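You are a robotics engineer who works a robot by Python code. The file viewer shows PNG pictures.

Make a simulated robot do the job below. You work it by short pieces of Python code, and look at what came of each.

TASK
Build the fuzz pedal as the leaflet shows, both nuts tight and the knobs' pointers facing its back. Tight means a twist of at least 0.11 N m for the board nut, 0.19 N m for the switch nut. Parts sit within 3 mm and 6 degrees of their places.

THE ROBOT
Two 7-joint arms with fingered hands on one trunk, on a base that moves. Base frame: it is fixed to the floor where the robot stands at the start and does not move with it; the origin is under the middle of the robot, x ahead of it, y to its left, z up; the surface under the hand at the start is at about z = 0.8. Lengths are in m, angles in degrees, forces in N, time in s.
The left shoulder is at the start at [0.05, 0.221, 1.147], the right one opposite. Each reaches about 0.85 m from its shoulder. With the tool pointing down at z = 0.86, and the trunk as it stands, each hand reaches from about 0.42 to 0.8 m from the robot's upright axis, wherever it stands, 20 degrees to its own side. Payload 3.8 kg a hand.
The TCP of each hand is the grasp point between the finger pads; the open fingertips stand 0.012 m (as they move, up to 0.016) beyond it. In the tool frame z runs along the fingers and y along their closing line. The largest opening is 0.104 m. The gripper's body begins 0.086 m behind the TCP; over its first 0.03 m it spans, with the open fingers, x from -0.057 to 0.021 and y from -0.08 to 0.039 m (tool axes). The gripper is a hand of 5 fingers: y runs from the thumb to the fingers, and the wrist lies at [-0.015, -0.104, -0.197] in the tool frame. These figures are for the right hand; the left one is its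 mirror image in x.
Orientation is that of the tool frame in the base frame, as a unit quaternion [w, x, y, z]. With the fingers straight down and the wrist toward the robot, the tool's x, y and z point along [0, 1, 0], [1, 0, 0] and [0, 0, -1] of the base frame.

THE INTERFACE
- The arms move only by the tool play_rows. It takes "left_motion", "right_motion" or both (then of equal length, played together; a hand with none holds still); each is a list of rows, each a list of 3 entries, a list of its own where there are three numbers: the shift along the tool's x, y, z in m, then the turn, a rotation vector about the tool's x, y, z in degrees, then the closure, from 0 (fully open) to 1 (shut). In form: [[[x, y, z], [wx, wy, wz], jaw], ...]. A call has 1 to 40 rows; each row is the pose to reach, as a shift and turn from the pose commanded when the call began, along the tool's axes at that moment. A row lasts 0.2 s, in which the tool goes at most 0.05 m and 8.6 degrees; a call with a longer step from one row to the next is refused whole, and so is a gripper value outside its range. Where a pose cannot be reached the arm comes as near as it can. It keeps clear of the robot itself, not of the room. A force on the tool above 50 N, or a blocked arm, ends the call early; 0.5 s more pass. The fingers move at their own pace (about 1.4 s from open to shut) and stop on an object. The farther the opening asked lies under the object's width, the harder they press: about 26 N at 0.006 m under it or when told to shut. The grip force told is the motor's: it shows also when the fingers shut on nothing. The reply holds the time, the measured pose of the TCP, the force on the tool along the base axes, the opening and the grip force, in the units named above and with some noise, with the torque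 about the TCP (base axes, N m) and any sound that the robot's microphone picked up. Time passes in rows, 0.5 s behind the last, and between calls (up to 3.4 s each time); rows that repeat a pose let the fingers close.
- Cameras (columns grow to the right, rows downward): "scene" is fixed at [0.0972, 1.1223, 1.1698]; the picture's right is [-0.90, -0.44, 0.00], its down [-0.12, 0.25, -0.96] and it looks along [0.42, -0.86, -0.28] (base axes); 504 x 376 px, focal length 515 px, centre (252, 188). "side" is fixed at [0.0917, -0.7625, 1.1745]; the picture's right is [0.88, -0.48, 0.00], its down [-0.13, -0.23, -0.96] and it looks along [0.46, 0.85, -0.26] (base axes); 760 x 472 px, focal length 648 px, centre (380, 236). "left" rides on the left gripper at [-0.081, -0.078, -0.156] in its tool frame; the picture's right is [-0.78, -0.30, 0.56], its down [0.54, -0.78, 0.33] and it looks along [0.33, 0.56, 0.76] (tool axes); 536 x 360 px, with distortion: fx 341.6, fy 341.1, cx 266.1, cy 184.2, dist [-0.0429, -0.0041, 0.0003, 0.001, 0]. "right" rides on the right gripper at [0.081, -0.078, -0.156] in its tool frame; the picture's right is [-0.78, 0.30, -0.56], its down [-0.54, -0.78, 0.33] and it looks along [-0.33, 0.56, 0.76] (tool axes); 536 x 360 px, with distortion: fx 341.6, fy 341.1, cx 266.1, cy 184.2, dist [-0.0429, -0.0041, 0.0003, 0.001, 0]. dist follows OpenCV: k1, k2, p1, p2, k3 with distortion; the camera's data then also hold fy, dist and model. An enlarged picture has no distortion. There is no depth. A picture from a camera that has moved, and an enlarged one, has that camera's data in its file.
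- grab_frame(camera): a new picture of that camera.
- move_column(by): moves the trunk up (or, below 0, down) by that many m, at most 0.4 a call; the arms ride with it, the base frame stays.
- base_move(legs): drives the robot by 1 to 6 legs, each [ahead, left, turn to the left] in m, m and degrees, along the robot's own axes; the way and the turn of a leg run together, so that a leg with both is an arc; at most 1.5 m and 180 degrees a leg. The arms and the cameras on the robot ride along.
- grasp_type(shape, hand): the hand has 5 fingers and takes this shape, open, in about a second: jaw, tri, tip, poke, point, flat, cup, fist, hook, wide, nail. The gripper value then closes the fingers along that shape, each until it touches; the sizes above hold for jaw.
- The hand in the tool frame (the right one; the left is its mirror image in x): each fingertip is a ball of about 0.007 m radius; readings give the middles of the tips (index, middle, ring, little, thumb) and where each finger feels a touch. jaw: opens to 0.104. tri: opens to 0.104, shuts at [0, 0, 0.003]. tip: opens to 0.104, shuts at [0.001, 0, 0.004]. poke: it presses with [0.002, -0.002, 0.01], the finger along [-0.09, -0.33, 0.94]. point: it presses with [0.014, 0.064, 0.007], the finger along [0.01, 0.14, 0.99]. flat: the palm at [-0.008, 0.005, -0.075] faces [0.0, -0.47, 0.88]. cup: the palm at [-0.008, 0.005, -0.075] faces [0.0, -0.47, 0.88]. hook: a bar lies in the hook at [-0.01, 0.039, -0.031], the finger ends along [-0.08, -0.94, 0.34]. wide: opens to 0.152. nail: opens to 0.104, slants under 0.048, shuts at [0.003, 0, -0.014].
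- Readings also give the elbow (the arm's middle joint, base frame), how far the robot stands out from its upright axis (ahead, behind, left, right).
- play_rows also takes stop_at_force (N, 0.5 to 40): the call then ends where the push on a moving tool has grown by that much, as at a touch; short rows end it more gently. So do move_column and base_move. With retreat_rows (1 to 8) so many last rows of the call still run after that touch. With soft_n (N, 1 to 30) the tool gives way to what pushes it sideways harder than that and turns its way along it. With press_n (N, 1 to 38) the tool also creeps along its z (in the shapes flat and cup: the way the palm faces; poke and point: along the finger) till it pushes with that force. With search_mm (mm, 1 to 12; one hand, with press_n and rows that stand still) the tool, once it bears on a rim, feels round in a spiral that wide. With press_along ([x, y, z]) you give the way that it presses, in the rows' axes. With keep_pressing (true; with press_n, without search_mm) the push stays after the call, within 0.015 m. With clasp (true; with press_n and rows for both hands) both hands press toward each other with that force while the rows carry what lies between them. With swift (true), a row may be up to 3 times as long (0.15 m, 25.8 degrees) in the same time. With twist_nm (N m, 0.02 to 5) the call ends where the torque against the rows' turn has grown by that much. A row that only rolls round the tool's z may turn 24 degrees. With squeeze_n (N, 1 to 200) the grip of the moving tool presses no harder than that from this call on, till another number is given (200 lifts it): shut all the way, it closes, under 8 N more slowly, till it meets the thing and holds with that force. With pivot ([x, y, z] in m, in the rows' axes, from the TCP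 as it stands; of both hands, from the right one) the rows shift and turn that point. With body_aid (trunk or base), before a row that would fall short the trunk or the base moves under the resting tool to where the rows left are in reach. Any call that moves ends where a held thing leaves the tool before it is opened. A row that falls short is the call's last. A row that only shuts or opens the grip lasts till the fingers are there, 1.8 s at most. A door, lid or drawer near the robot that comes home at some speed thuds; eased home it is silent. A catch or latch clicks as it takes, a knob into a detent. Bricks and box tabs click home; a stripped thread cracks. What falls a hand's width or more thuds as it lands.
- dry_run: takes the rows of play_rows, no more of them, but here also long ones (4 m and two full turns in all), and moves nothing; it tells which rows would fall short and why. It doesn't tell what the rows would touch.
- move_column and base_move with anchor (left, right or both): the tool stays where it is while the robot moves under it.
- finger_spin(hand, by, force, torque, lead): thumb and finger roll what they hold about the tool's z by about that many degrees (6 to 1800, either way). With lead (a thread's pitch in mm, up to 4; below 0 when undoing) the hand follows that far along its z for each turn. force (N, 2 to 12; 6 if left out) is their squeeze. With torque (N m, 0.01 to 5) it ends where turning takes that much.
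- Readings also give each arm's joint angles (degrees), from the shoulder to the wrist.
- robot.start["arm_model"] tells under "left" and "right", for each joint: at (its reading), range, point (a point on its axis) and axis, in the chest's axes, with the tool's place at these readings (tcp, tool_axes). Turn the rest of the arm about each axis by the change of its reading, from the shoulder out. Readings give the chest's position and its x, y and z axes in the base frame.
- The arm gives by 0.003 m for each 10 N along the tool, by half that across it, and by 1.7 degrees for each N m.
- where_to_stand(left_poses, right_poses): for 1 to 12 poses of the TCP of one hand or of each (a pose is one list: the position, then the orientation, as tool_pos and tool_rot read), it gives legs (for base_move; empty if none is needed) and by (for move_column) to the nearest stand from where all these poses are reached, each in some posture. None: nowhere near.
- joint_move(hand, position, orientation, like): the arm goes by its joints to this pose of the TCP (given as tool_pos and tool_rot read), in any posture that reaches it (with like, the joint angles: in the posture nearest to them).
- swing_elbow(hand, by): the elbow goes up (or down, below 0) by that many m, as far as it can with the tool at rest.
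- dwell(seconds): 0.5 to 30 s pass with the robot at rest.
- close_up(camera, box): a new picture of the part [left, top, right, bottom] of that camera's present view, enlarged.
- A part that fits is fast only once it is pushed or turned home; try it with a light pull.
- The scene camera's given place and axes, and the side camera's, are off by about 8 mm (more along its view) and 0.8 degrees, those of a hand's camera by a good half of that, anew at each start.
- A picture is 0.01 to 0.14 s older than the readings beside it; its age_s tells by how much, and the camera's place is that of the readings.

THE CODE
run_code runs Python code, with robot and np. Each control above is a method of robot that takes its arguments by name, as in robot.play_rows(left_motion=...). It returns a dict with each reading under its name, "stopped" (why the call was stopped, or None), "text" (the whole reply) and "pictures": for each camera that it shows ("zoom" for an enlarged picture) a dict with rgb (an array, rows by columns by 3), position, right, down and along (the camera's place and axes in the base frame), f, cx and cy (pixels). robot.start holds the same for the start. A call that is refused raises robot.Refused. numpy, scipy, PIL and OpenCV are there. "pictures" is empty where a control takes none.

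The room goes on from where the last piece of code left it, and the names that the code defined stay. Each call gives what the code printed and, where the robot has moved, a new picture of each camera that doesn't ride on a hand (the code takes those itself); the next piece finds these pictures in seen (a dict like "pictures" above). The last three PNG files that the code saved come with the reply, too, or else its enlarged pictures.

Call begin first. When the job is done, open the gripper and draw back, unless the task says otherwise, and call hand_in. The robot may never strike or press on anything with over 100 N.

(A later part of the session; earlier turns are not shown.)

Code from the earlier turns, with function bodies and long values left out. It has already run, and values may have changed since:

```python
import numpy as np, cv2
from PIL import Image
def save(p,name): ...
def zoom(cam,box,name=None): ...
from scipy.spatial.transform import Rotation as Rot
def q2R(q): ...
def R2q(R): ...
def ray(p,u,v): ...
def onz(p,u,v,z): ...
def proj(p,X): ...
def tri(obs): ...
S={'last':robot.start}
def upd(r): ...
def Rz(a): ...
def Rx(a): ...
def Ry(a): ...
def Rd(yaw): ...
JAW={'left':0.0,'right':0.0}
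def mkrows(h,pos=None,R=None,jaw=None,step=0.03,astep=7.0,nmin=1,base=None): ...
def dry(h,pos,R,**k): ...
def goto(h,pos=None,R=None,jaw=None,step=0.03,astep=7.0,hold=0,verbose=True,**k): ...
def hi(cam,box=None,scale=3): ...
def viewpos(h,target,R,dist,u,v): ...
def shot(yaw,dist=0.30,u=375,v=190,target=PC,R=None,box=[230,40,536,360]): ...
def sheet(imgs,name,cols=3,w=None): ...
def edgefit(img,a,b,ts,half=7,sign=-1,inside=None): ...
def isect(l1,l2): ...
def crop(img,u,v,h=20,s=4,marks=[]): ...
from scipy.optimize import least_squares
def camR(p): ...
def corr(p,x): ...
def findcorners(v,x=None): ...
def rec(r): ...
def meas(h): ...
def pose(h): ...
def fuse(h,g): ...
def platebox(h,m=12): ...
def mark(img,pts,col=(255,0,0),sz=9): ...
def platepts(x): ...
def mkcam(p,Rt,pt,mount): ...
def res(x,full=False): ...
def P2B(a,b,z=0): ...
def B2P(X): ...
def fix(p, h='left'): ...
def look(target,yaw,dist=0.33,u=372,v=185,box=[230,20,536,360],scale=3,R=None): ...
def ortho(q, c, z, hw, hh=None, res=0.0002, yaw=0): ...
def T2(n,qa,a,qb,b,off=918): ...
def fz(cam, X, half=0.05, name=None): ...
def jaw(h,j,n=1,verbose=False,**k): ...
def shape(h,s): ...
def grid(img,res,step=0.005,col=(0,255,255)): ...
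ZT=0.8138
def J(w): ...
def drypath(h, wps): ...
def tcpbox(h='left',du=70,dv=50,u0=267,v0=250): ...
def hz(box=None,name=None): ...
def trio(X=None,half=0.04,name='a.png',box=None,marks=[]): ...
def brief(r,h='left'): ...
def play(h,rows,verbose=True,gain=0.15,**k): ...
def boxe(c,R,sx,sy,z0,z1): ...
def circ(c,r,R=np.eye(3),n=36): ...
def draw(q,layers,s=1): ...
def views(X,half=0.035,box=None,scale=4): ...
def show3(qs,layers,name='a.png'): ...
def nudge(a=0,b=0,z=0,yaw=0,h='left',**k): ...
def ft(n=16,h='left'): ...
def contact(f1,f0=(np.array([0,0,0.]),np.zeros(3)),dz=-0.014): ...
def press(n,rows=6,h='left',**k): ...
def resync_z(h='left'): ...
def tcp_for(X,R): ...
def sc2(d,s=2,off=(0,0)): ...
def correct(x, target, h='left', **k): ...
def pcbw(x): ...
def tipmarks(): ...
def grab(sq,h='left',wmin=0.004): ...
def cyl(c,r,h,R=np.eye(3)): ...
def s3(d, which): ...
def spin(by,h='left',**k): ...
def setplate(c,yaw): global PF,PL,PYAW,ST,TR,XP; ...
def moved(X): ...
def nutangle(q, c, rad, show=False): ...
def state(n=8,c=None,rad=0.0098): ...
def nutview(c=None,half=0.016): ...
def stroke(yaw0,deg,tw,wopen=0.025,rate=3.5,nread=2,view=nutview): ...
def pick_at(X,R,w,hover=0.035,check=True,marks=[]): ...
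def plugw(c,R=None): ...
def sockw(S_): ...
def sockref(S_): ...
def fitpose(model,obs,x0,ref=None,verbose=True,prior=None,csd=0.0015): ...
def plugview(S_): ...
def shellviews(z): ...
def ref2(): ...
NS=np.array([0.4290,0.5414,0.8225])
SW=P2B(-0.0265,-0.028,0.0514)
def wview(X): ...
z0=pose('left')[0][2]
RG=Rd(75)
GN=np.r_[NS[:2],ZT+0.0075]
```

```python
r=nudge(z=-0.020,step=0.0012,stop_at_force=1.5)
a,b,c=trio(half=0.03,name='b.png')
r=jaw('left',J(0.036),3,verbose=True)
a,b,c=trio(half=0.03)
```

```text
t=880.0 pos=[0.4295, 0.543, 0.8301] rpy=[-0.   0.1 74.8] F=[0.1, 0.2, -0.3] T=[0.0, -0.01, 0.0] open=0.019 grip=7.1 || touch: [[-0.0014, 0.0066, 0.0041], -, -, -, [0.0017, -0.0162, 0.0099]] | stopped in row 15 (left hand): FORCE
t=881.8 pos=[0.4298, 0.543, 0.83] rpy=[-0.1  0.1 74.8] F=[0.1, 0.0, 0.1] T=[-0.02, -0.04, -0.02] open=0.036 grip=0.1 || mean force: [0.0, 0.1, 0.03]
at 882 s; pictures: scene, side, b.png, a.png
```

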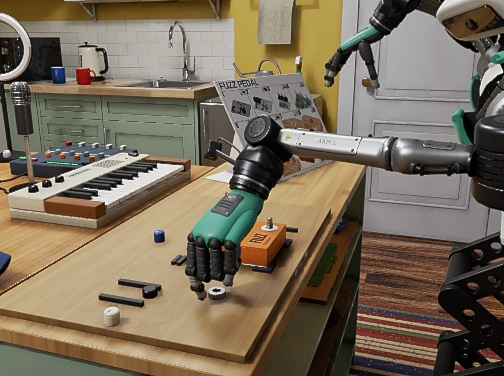

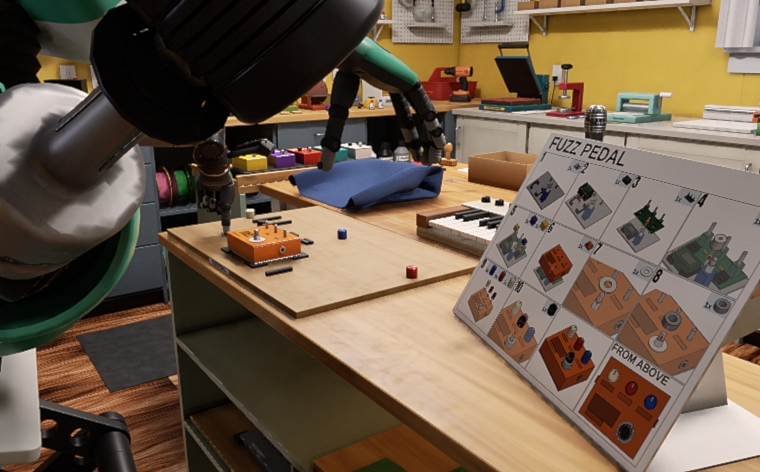

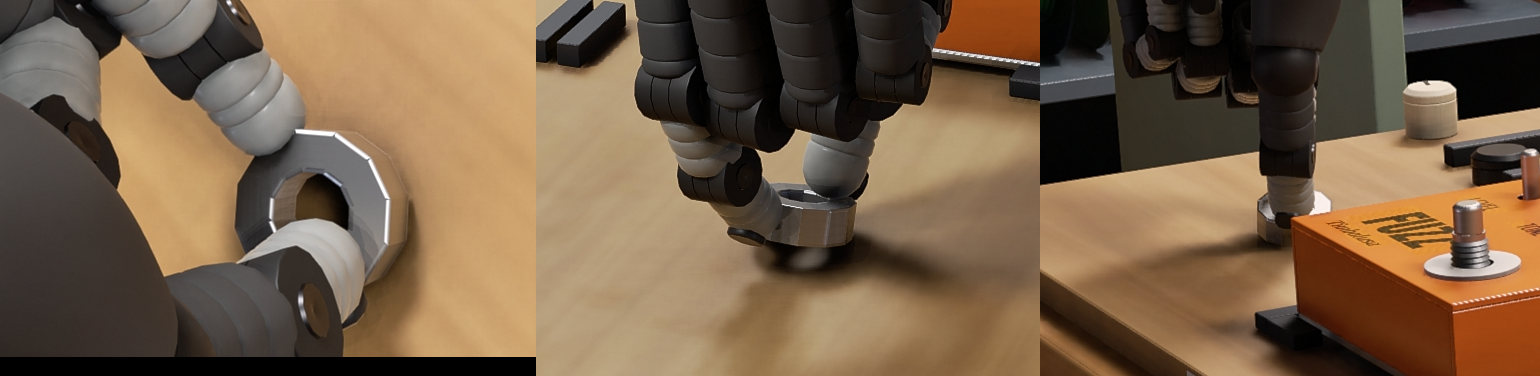

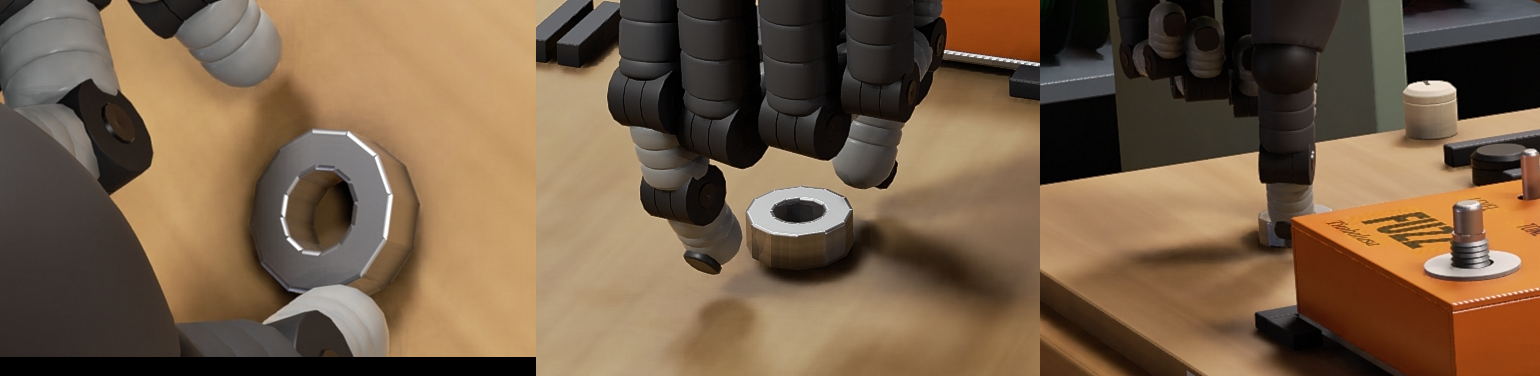

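```python
r=nudge(z=0.04,step=0.008,verbose=False)
q=hz([240,170,400,300]); Image.fromarray(grid(ortho(q,NS,0.8225,0.02,0.02,0.0001,0),0.0001)).save('b.png')
```

```text
at 883 s; pictures: scene, side, b.png
```

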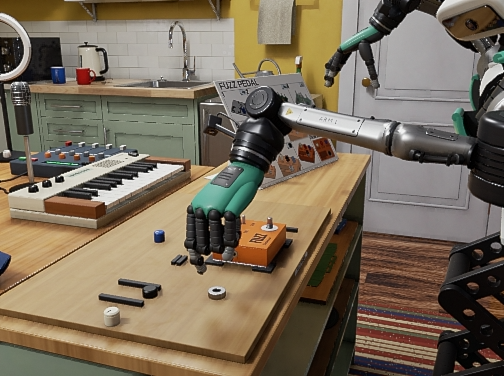

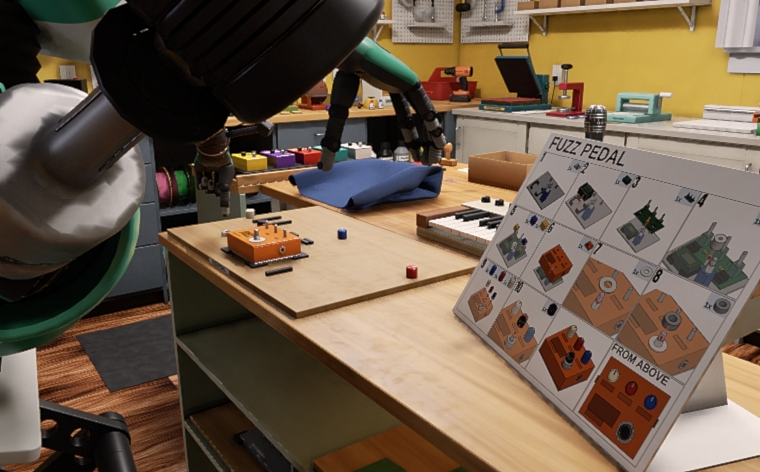

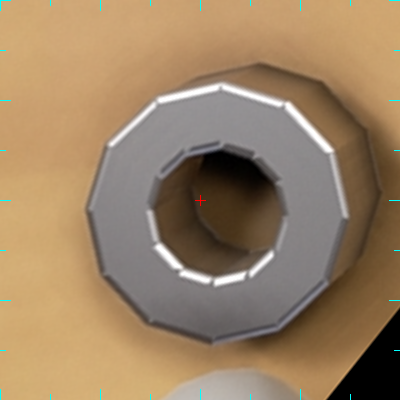

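```python
NS=np.array([0.4276,0.5397,ZT]); RG=Rd(73.2); NAIL=np.array([-0.0026,-0.001,-0.0095])
shape('left','nail'); r=jaw('left',J(0.036),3)
r=goto('left',NS+[0,0,0.03]-RG@NAIL,RG,step=0.01,verbose=False)
r=goto('left',NS+[0,0,0.004]-RG@NAIL,step=0.003,stop_at_force=2,hold=2)
r=nudge(z=-0.007,step=0.0006,stop_at_force=1.5); print(r['left_fingertips'])
a,b,c=trio(NS+[0,0,0.01],half=0.045,box=[180,170,360,320],marks=[NS+[0,0,0.0087]]+tipmarks())
```

```text
t=890.1 pos=[0.4248, 0.5405, 0.8088] rpy=[-0.1 -0.1 73.3] F=[0.5, 0.1, -0.1] T=[0.01, -0.02, 0.03] open=0.0363 grip=0.1 || mean force: [-0.08, -0.13, 0.18]
t=892.4 pos=[0.4247, 0.5397, 0.8056] rpy=[-0.2 -0.1 73.3] F=[0.4, -0.5, 0.2] T=[0.01, -0.01, -0.03] open=0.0363 grip=0.0 || touch: [[-0.0053, 0.0223, -0.0069], -, -, -, -] | stopped in row 9 (left hand): FORCE
[[-0.0024, 0.025, -0.0142], [0.0082, -0.0034, -0.0468], [0.0249, -0.0068, -0.0555], [0.0372, -0.0082, -0.061], [-0.0016, -0.0262, -0.0146]]
at 892 s; pictures: scene, side, a.png
```

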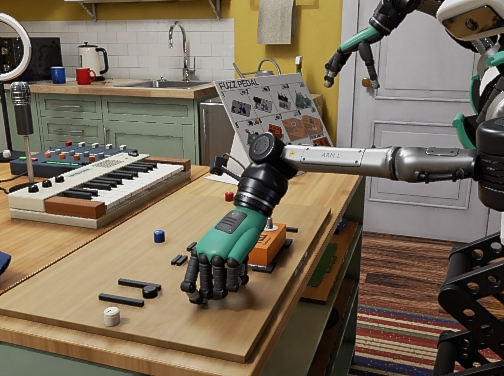

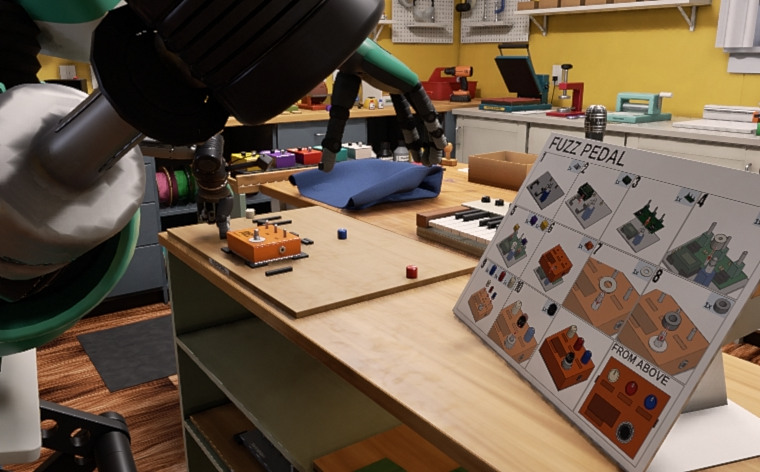

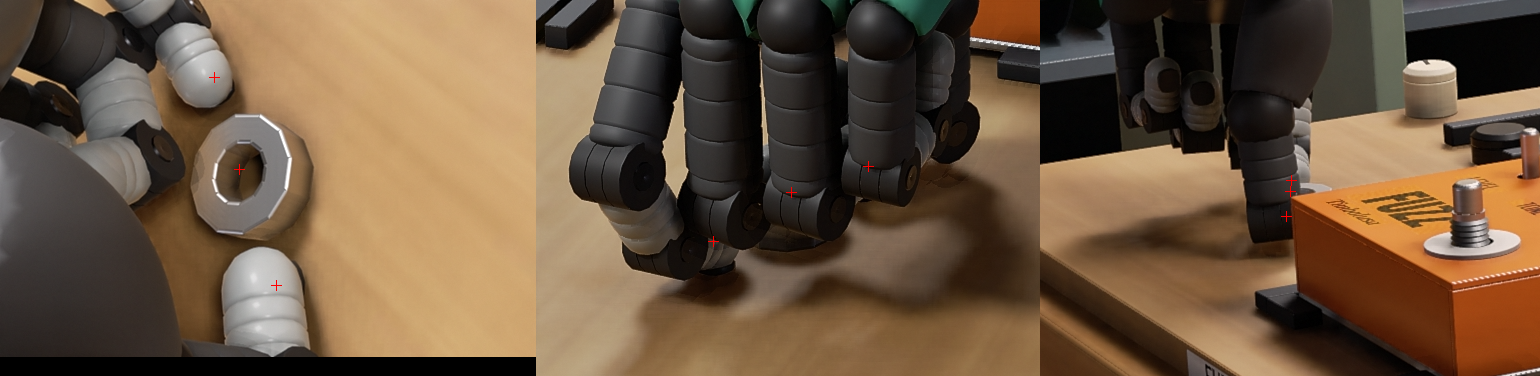

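```python
print(pose('left')[0],meas('left')[0],JAW, S['last'].keys())
_=trio(np.array([0.4276,0.5397,0.818]),half=0.03)
```

```text
[0.4253 0.5413 0.8056] [0.4247 0.5397 0.8056] {'left': 0.6538461538461539, 'right': 0.0} dict_keys(['stopped', 'text', 't', 'left_tool_pos', 'left_tool_rot', 'left_ft_force', 'left_ft_torque', 'left_opening', 'left_gripper_force', 'left_shape', 'left_fingertips', 'left_touch', 'left_joint angles', 'left_elbow', 'right_tool_pos', 'right_tool_rot', 'right_ft_force', 'right_ft_torque', 'right_opening', 'right_gripper_force', 'right_shape', 'right_fingertips', 'right_joint angles', 'right_elbow', "left joints allow a turn about the tool's z of", 'trunk travel left (down, up)', 'robot x, y, heading', 'stands out', 'chest position', 'chest axes', 'stopped in row 9 (left hand)', 'pictures'])
at 892 s; pictures: a.png
```

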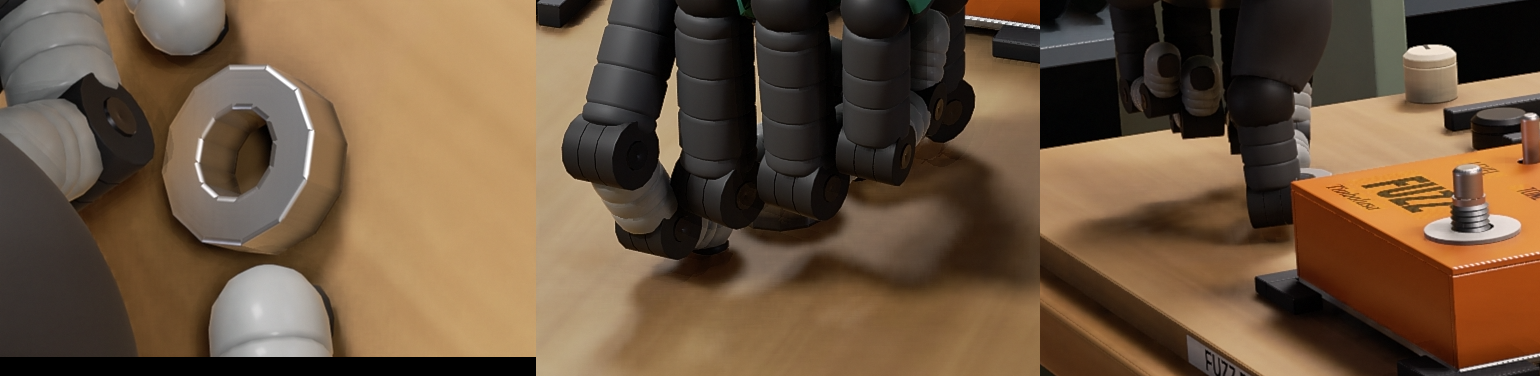

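```python
r=press(3,3)
r=play('left',[[[0,0,0],[0,0,0],1.0]]*10,press_n=3,squeeze_n=5)
print(r['left_fingertips'],r['left_touch'])
_=trio(np.array([0.4276,0.5397,0.818]),half=0.03,name='b.png')
if r['left_opening']>0.015 and not r['stopped']:
    r=nudge(z=0.024,step=0.008,hold=1); fuse('left',1)
    print(r['left_fingertips'],r['left_touch'])
    _=trio(np.array([0.4276,0.5397,0.84]),half=0.03)
```

```text
t=893.1 pos=[0.4246, 0.5402, 0.8052] rpy=[-0.1 -0.1 73.3] F=[0.0, -0.1, 2.8] T=[0.07, -0.06, -0.02] open=0.0366 grip=0.0 || mean force: [0.38, -0.02, 1.35] | touch: [[-0.0049, 0.0213, -0.0073], -, -, -, -]
t=896.5 pos=[0.426, 0.5413, 0.8051] rpy=[-0.2 -0.1 73.3] F=[-0.3, -0.2, 3.1] T=[0.0, -0.01, 0.05] open=0.0206 grip=4.8 || mean force: [-1.11, 0.44, 3.0] | touch: [[-0.0045, 0.0129, -0.0117], -, -, -, [-0.0028, -0.0134, -0.0127]]
[[-0.0029, 0.0169, -0.0143], [0.0089, -0.0023, -0.0568], [0.0259, -0.0052, -0.0645], [0.0368, -0.0061, -0.0701], [-0.0029, -0.0182, -0.0152]] [[-0.0045, 0.0129, -0.0117], None, None, None, [-0.0028, -0.0134, -0.0127]]
t=897.6 pos=[0.4265, 0.5412, 0.829] rpy=[-0.1 -0.1 73.3] F=[0.1, -1.1, -0.6] T=[-0.03, -0.02, -0.01] open=0.0201 grip=4.8 || touch: [[-0.0036, 0.0114, -0.0143], -, -, -, [-0.0032, -0.0133, -0.0152]]
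[[-0.0029, 0.0169, -0.0143], [0.0089, -0.0023, -0.0568], [0.0259, -0.0052, -0.0645], [0.0368, -0.0061, -0.0701], [-0.0029, -0.0182, -0.0152]] [[-0.0036, 0.0114, -0.0143], None, None, None, [-0.0032, -0.0133, -0.0152]]
at 898 s; pictures: scene, side, b.png, a.png
```

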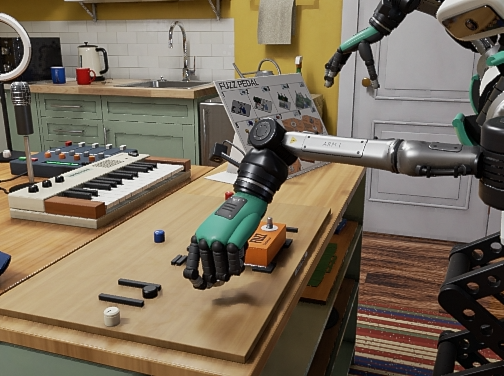

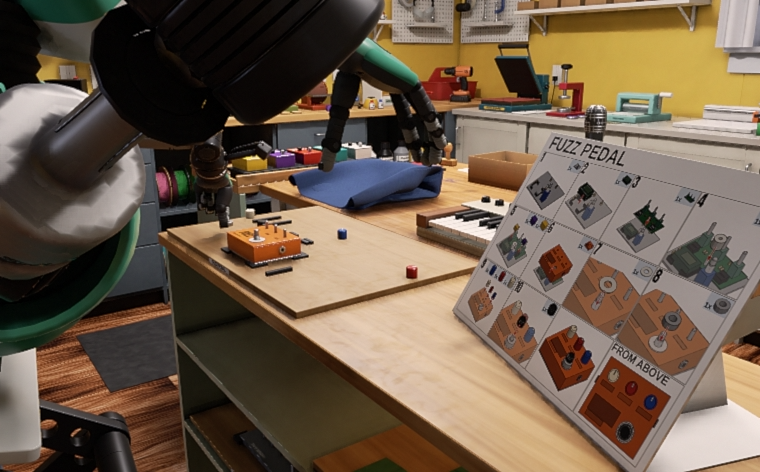

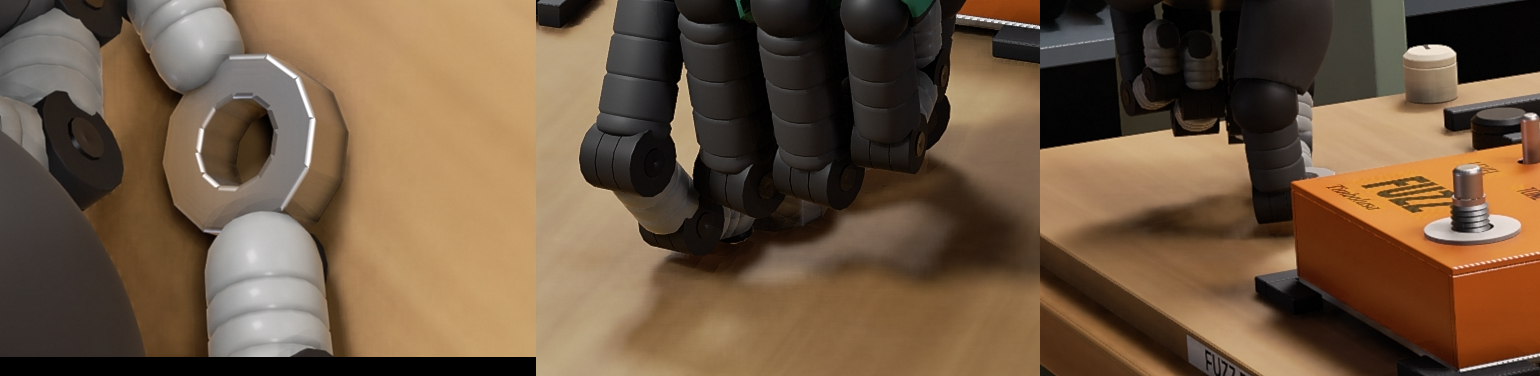

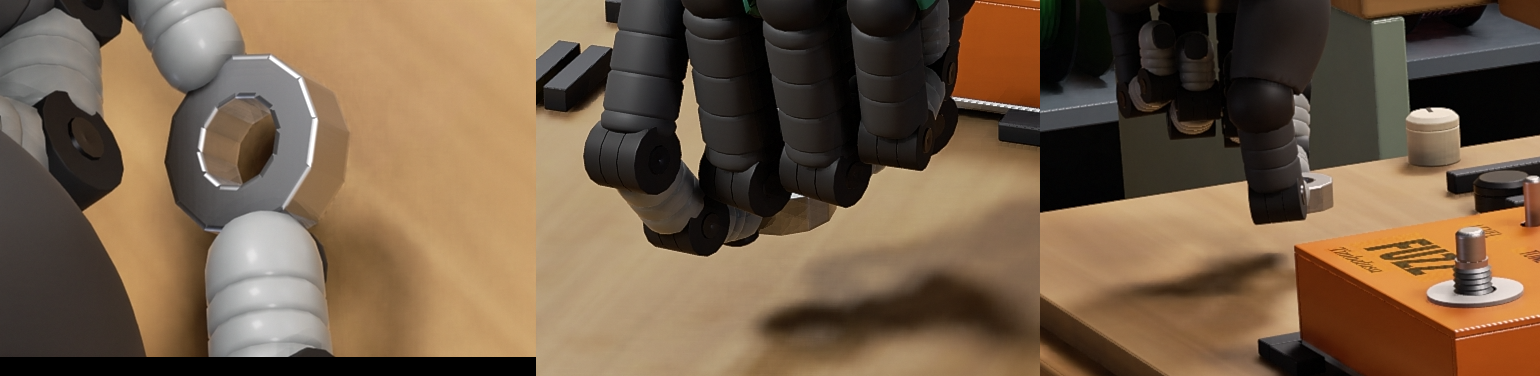

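```python
r=goto('left',np.r_[pose('left')[0][:2],0.895],step=0.012,hold=2)
print(r['left_touch'])
p,R=pose('left'); X=p+R@np.array([-0.004,-0.001,-0.015])
qs=wview(X); print(qs[0]['rgb'].shape)
```

```text
t=899.6 pos=[0.4249, 0.5405, 0.8925] rpy=[-0.1 -0.1 73.3] F=[-0.2, 0.5, 0.3] T=[0.03, -0.02, -0.02] open=0.0201 grip=5.6 || mean force: [-0.09, -0.11, -0.06] | touch: [[-0.0029, 0.0125, -0.015], -, -, -, [-0.0031, -0.0136, -0.0147]]
[[-0.0029, 0.0125, -0.015], None, None, None, [-0.0031, -0.0136, -0.0147]]
(630, 840, 3)
at 900 s; pictures: scene, side, h.png, a.png
```

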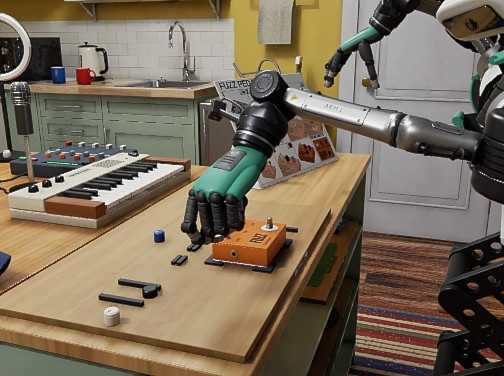

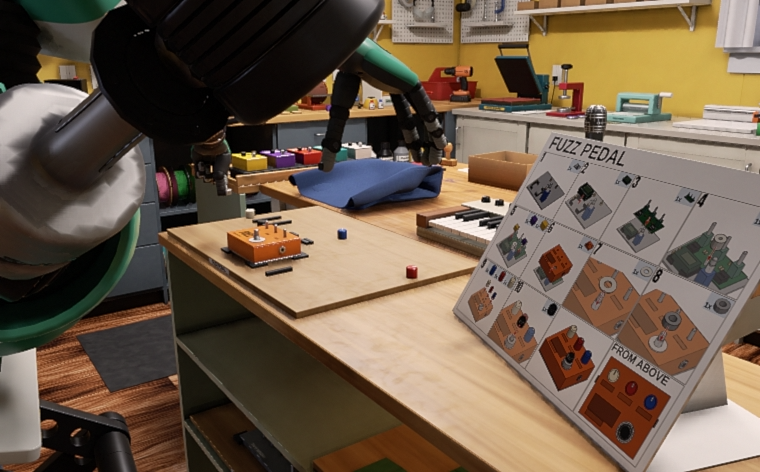

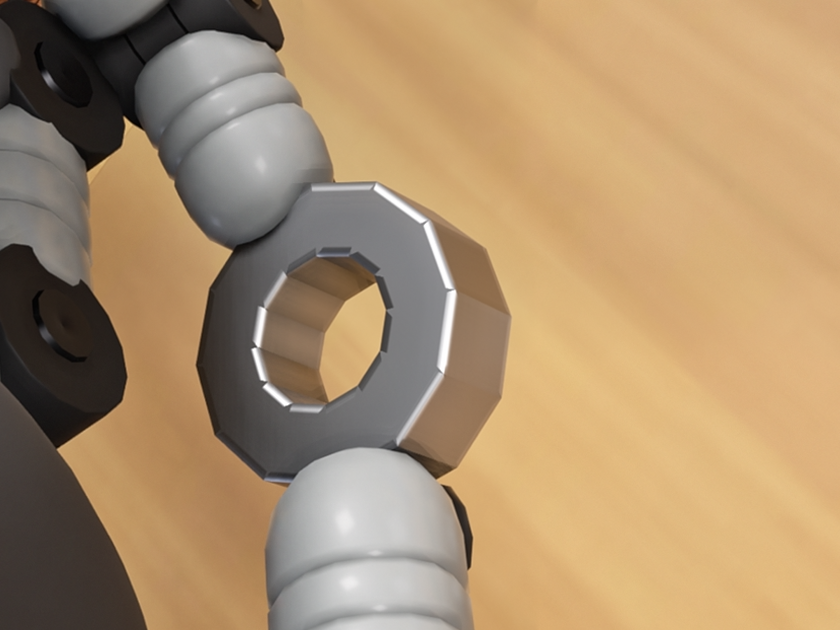

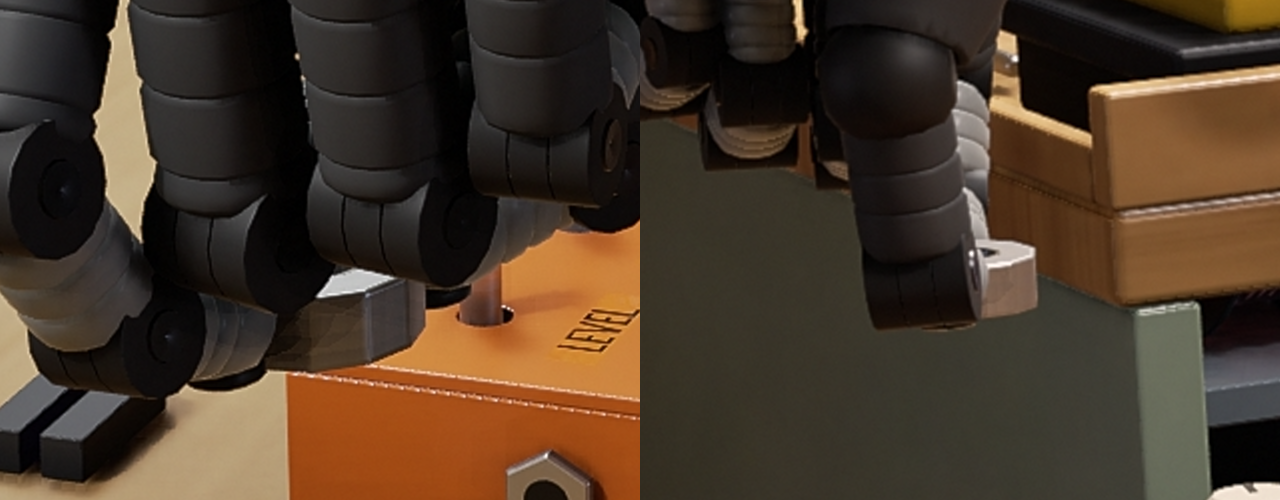

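```python
q=qs[0]
top={0:(377,182),1:(431,220),2:(457,290),3:(446,374),4:(401,445),6:(266,480),7:(216,433),8:(197,362),9:(210,289)}
bot={1:(486,248),2:(510,317),3:(501,398),4:(457,467)}
def nutfit(q,top,bot,X0,yaw0=73.2,rr=0.0251/2/np.cos(np.pi/12),verbose=True):
    best=None
    for y0 in range(0,360,30):
        def f(x):
            R=Rot.from_rotvec([x[3],x[4],0],degrees=True).as_matrix(); o=[]
            for d,z in((top,x[6]/2),(bot,-x[6]/2)):
                for k,uv in d.items():
                    t=np.radians(x[5]-30*k); o+=list(proj(q,x[:3]+R@[rr*np.cos(t),rr*np.sin(t),z])-uv)
            o.append((x[6]-0.009)/0.001)
            return np.array(o)
        s=least_squares(f,np.r_[X0,0,0,y0,0.009],x_scale=[.001]*3+[1]*3+[.001])
        if abs(s.x[3])+abs(s.x[4])<50 and s.x[6]>0 and (best is None or s.cost<best.cost): best=s
    s=best; sd=np.sqrt(np.diag(np.linalg.inv(s.jac.T@s.jac)))
    if verbose: print(np.round(s.x,4),'sd',np.round(sd,4),'rms',s.fun.std())
    return s.x
x=nutfit(q,top,bot,X)
p,R=pose('left'); Rn=Rot.from_rotvec([x[3],x[4],0],degrees=True).as_matrix()
print('in tool',R.T@(x[:3]-p),R.T@Rn[:,2])
L=cyl(x[:3]-Rn[:,2]*x[6]/2,0.0128,x[6],Rn)
sheet([draw(qs[1],[(L,(0,255,0))],2)[126:626,184:824],draw(qs[2],[(L,(0,255,0))],2)[222:722,440:1080]],'a.png',2)
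```

```text
[ 0.43    0.5391  0.9072  0.4613  1.8389 28.2978  0.0089] sd [0.0001 0.0003 0.0004 0.3521 0.2822 0.1648 0.0001] rms 0.788446344210604
in tool [-0.0042 -0.0008 -0.0126] [-0.0347  0.0038 -0.9994]
at 900 s; pictures: a.png
```

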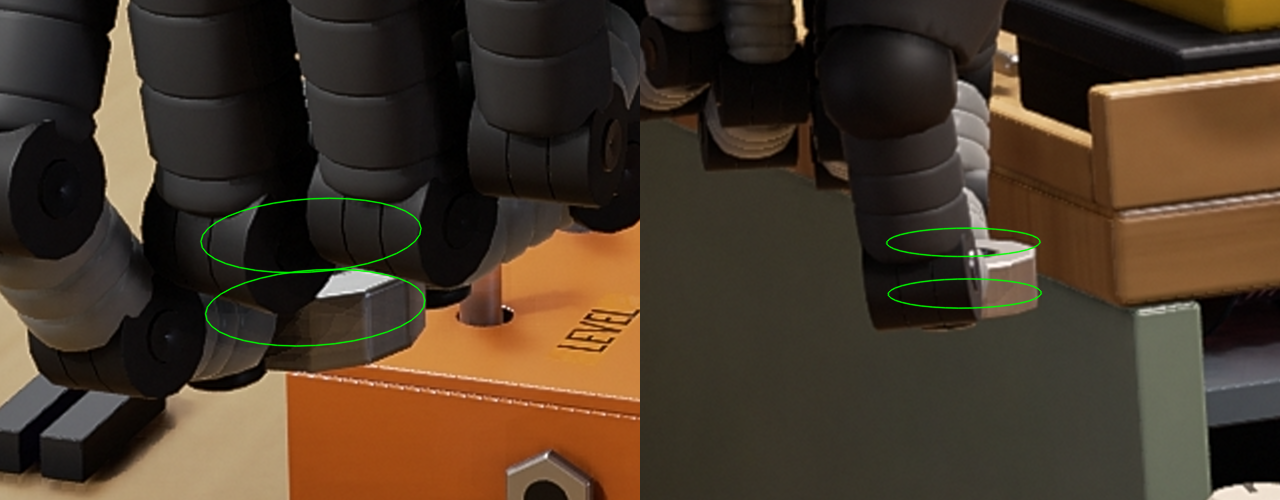

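```python
NT=R.T@(x[:3]-p); NZ=R.T@Rn[:,2]
fuse('left',0.8)
Rg=Rd(85); w=np.cross(Rg@NZ,[0,0,1]); Rg=Rot.from_rotvec(w).as_matrix()@Rg
SW=P2B(-0.0265,-0.028,0.0514); print(SW)
tgt=SW+[0,0,0.0045+0.005]-Rg@NT
print(drypath('left',[(np.r_[tgt[:2],0.893],Rg),(tgt,Rg)]))
r=goto('left',np.r_[tgt[:2],0.893],Rg,step=0.012,astep=2,hold=2)
r=goto('left',tgt,Rg,step=0.004,hold=3,stop_at_force=2)
print(r['left_touch'])
qs=wview(SW+[0,0,0.003])
```

```text
[0.4308 0.3457 0.8703]
every row is in reach
t=903.9 pos=[0.427, 0.3485, 0.8934] rpy=[-1.6 -0.1 85. ] F=[0.0, -0.1, 0.6] T=[-0.01, 0.01, -0.01] open=0.02 grip=4.7 || mean force: [0.25, -0.27, -0.2] | touch: [[-0.0042, 0.0115, -0.0142], -, -, -, [-0.0021, -0.0129, -0.0147]]
t=906.0 pos=[0.4275, 0.3483, 0.8666] rpy=[-1.6 -0.1 85. ] F=[-0.3, 0.4, -0.6] T=[0.02, 0.01, 0.01] open=0.02 grip=5.3 || mean force: [-0.21, 0.08, -0.2] | touch: [[-0.0023, 0.0127, -0.0135], -, -, -, [-0.0017, -0.0129, -0.0148]]
[[-0.0023, 0.0127, -0.0135], None, None, None, [-0.0017, -0.0129, -0.0148]]
at 906 s; pictures: scene, side, h.png, a.png
```

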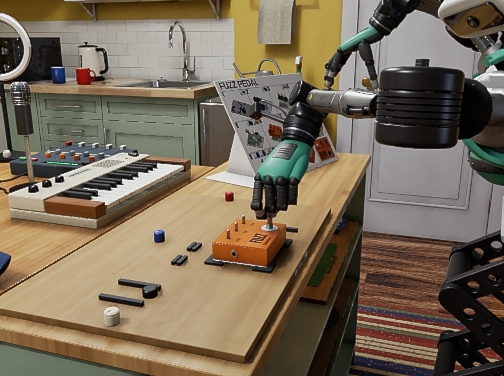

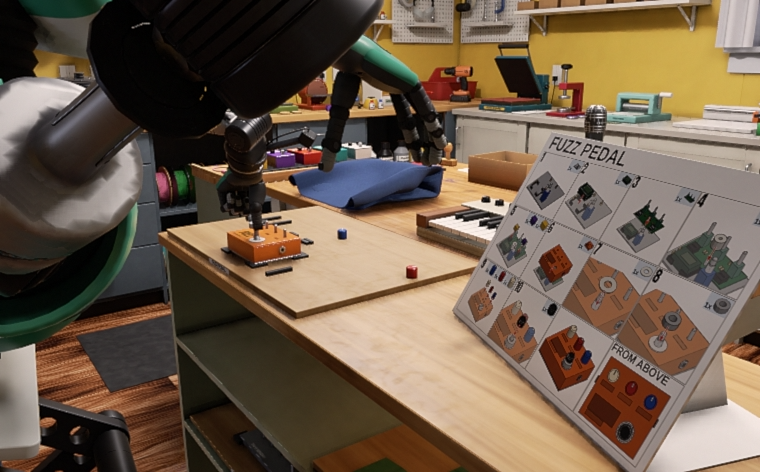

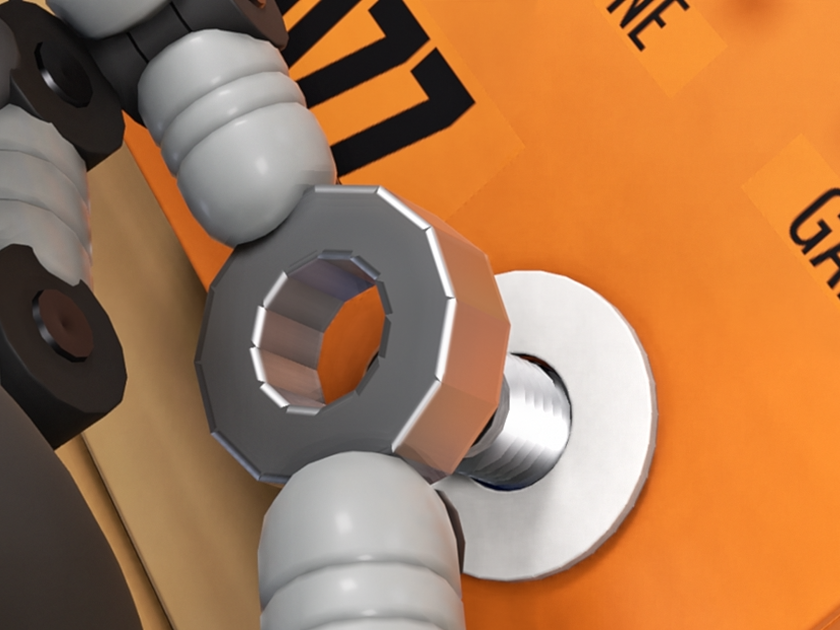

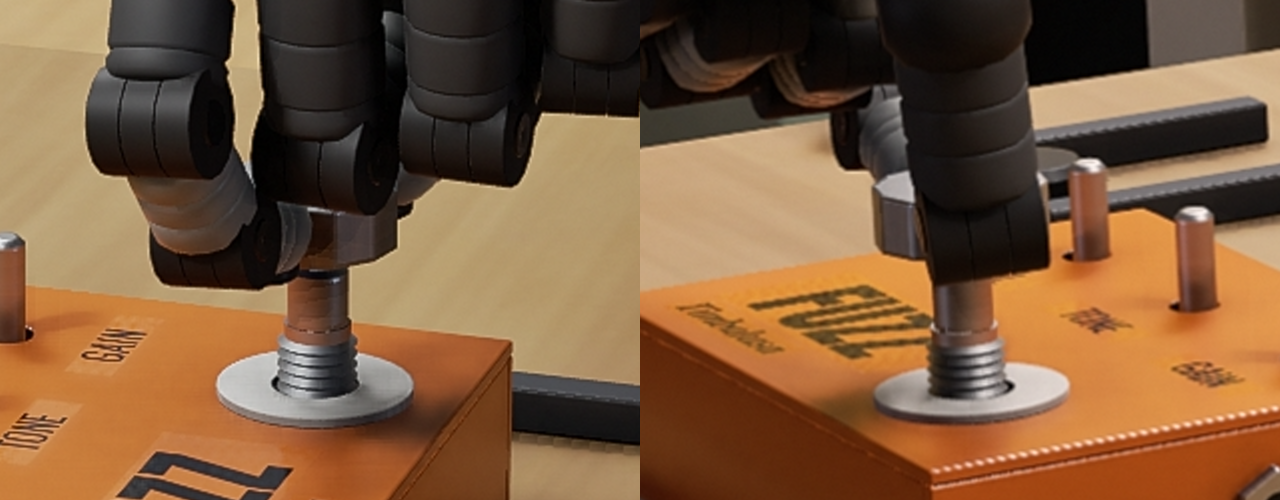

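```python
q=qs[0]
top={0:(380,186),1:(433,226),2:(456,297),3:(443,380),4:(396,450),6:(260,481),7:(212,431),8:(195,360),9:(210,288)}
bot={1:(488,255),2:(510,325),3:(498,406),4:(452,474)}
x=nutfit(q,top,bot,SW+[0,0,0.01]); print(x[:3]-SW)
Rn=Rot.from_rotvec([x[3],x[4],0],degrees=True).as_matrix()
L=cyl(x[:3]-Rn[:,2]*x[6]/2,0.0128,x[6],Rn)
B0=P2B(-0.0265,-0.028,0.0327)
L2=cyl(B0,0.006,0.0095)+cyl(B0+[0,0,0.0095],0.0045,0.0092)+circ(B0+[0,0,0.0015],0.0138)
Image.fromarray(draw(q,[(L,(0,255,0)),(L2,(0,255,255))],1)).save('h.png')
sheet([draw(qs[1],[(L,(0,255,0)),(L2,(0,255,255))],2)[126:626,184:824],draw(qs[2],[(L,(0,255,0)),(L2,(0,255,255))],2)[222:722,440:1080]],'a.png',2)
```

```text
[  0.4312   0.3461   0.8807  -0.7088   0.9179 398.4454   0.009 ] sd [0.0002 0.0002 0.0004 0.3437 0.2879 0.1624 0.0001] rms 0.9570204832337347
[0.0004 0.0004 0.0104]
at 906 s; pictures: h.png, a.png
```

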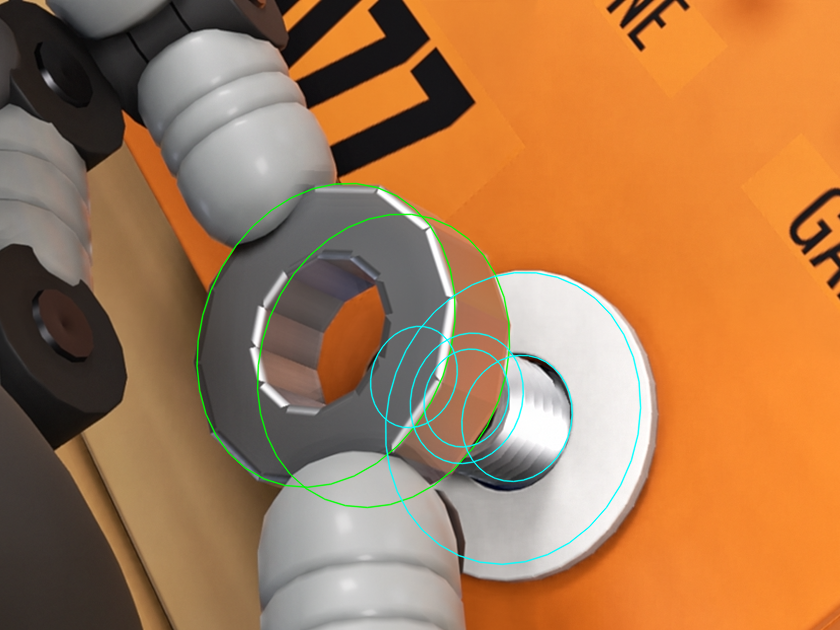

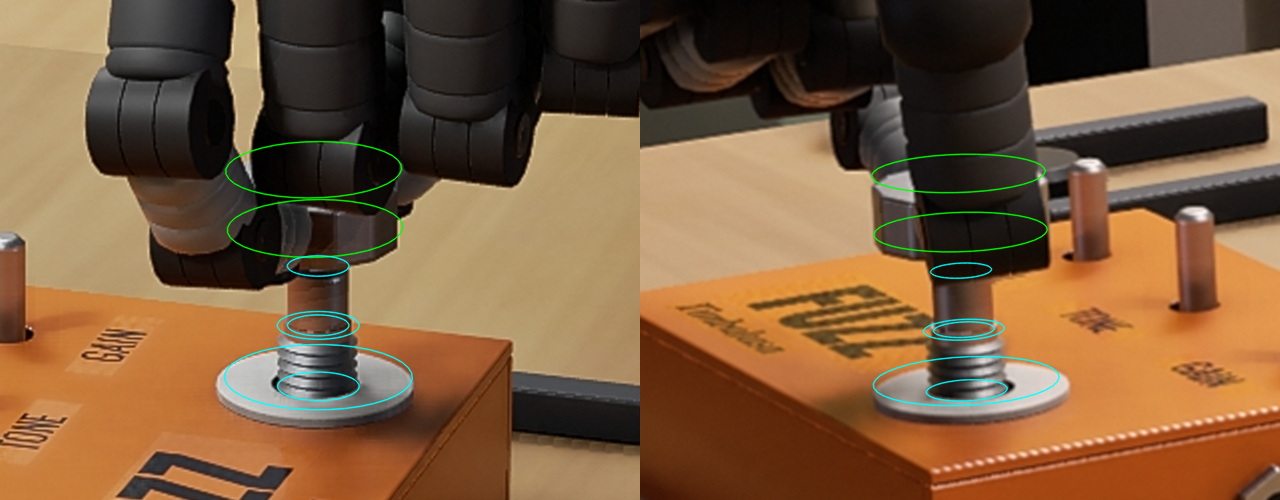

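```python
p,R=pose('left')
r=goto('left',p+[-0.0003,-0.0009,0],step=0.001,hold=2,gain=0)
r=nudge(z=-0.0095,step=0.001,hold=2,stop_at_force=1.5)
print(r['left_touch'])
qs=wview(SW+[0,0,0.003])
```

```text
t=907.1 pos=[0.4271, 0.3462, 0.8661] rpy=[-1.6 -0.1 85. ] F=[-0.8, 0.0, -1.3] T=[0.02, -0.01, 0.03] open=0.02 grip=4.8 || mean force: [-0.34, -0.02, -0.18] | touch: [[-0.0038, 0.0115, -0.0137], -, -, -, [-0.0019, -0.0129, -0.0149]]
t=910.0 pos=[0.4267, 0.3449, 0.8573] rpy=[-1.6 -0.1 85. ] F=[-0.1, 0.2, 0.3] T=[0.01, 0.03, 0.0] open=0.0198 grip=5.1 || mean force: [0.12, -0.14, -0.41] | touch: [[-0.0033, 0.0117, -0.0144], -, -, -, [-0.003, -0.0123, -0.0153]]
[[-0.0033, 0.0117, -0.0144], None, None, None, [-0.003, -0.0123, -0.0153]]
at 910 s; pictures: scene, side, h.png, a.png
```

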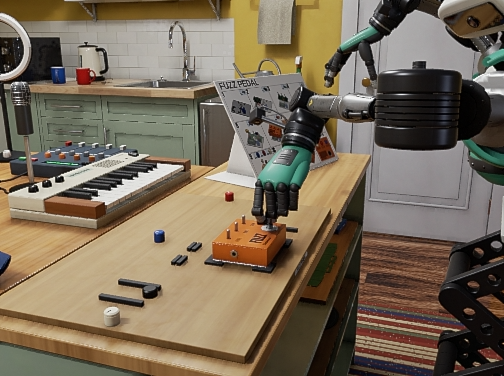

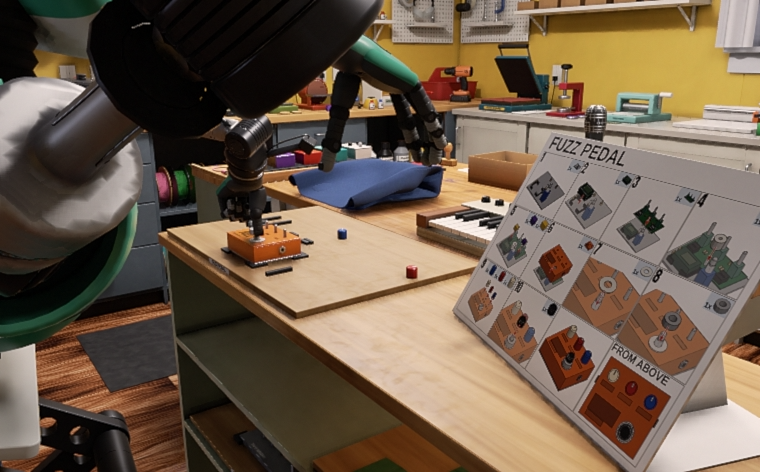

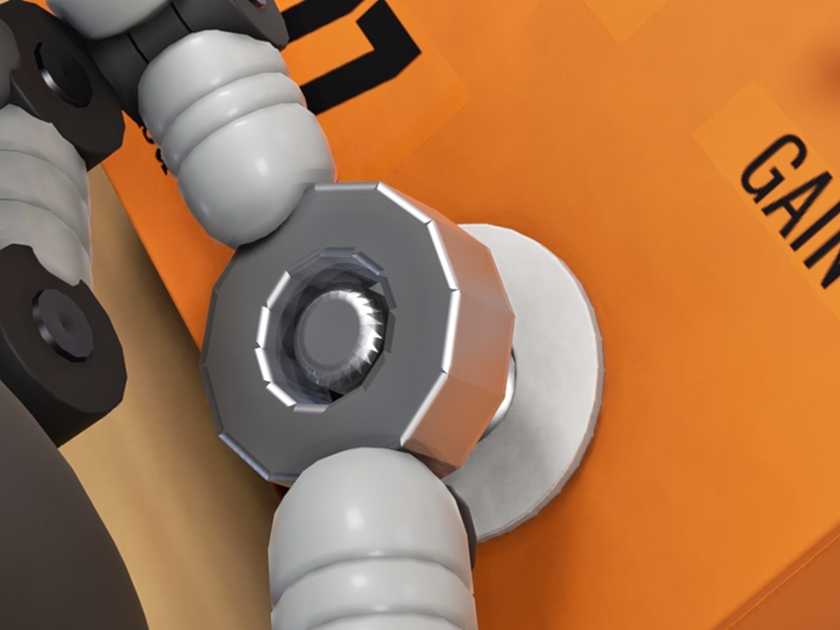

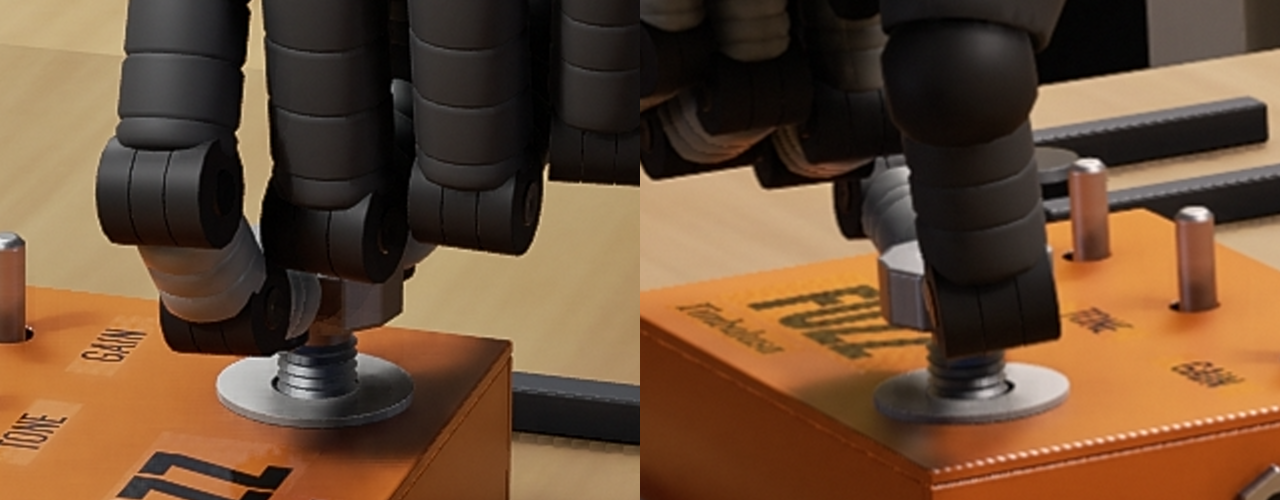

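```python
r=nudge(z=-0.012,step=0.0007,hold=1,stop_at_force=2)
print(r['left_touch'],pose('left')[0])
qs=wview(SW+[0,0,0.003])
```

```text
t=914.0 pos=[0.4259, 0.3466, 0.8498] rpy=[-1.8 -0.3 85. ] F=[-0.7, -0.6, 1.5] T=[0.01, 0.02, 0.0] open=0.0202 grip=4.8 || touch: [[-0.0036, 0.0116, -0.0135], -, -, -, [-0.0032, -0.0131, -0.015]] | stopped in row 18 (left hand): FORCE
[[-0.0036, 0.0116, -0.0135], None, None, None, [-0.0032, -0.0131, -0.015]] [0.4269 0.3462 0.8498]
at 914 s; pictures: scene, side, h.png, a.png
```

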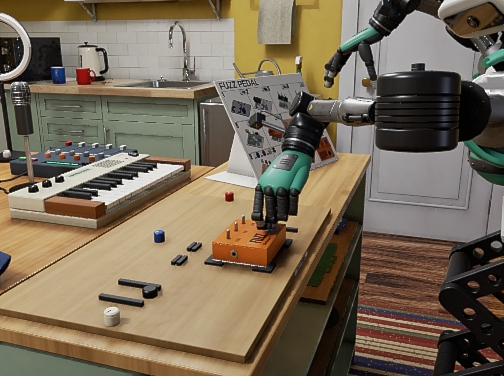

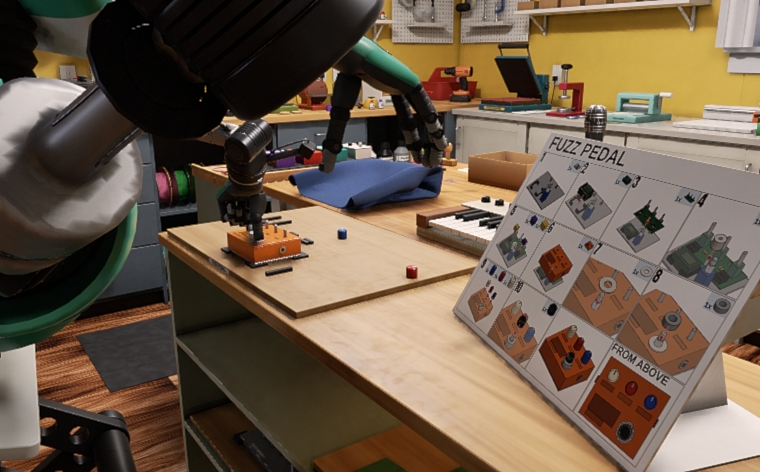

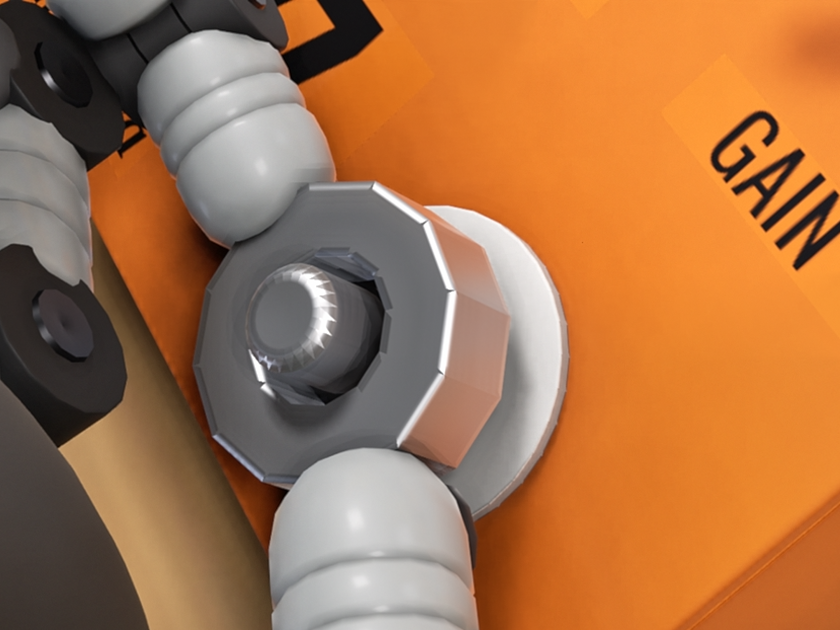

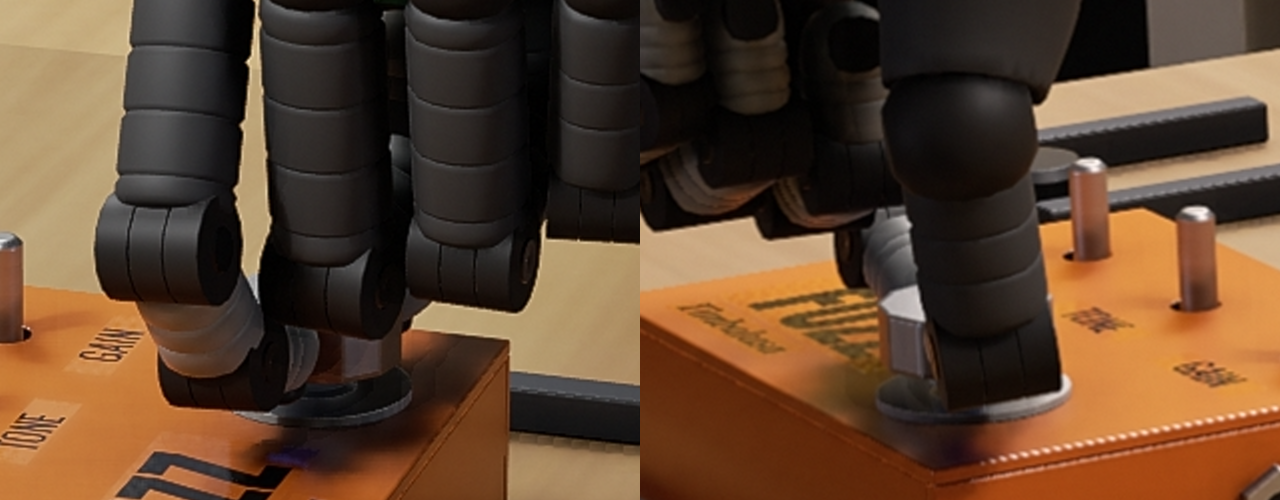

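```python
p,R=pose('left'); c=p+R@NT
r=spin(180,force=5,lead=1.0,torque=0.05)
print(r['left_touch'],r['left_fingertips'])
qs=wview(SW+[0,0,0.003])
```

```text
t=928.7 pos=[0.426, 0.3466, 0.8494] rpy=[-1.8 -0.2 85. ] F=[0.3, -0.5, 1.0] T=[0.0, 0.03, -0.04] open=0.0274 grip=0.1 || fingers rolled: 177.0 | strokes: 7
Traceback (most recent call last):
  File "code128", line 3, in <module>
    print(r['left_touch'],r['left_fingertips'])
          ~^^^^^^^^^^^^^^
KeyError: 'left_touch'
at 929 s; pictures: scene, side
```

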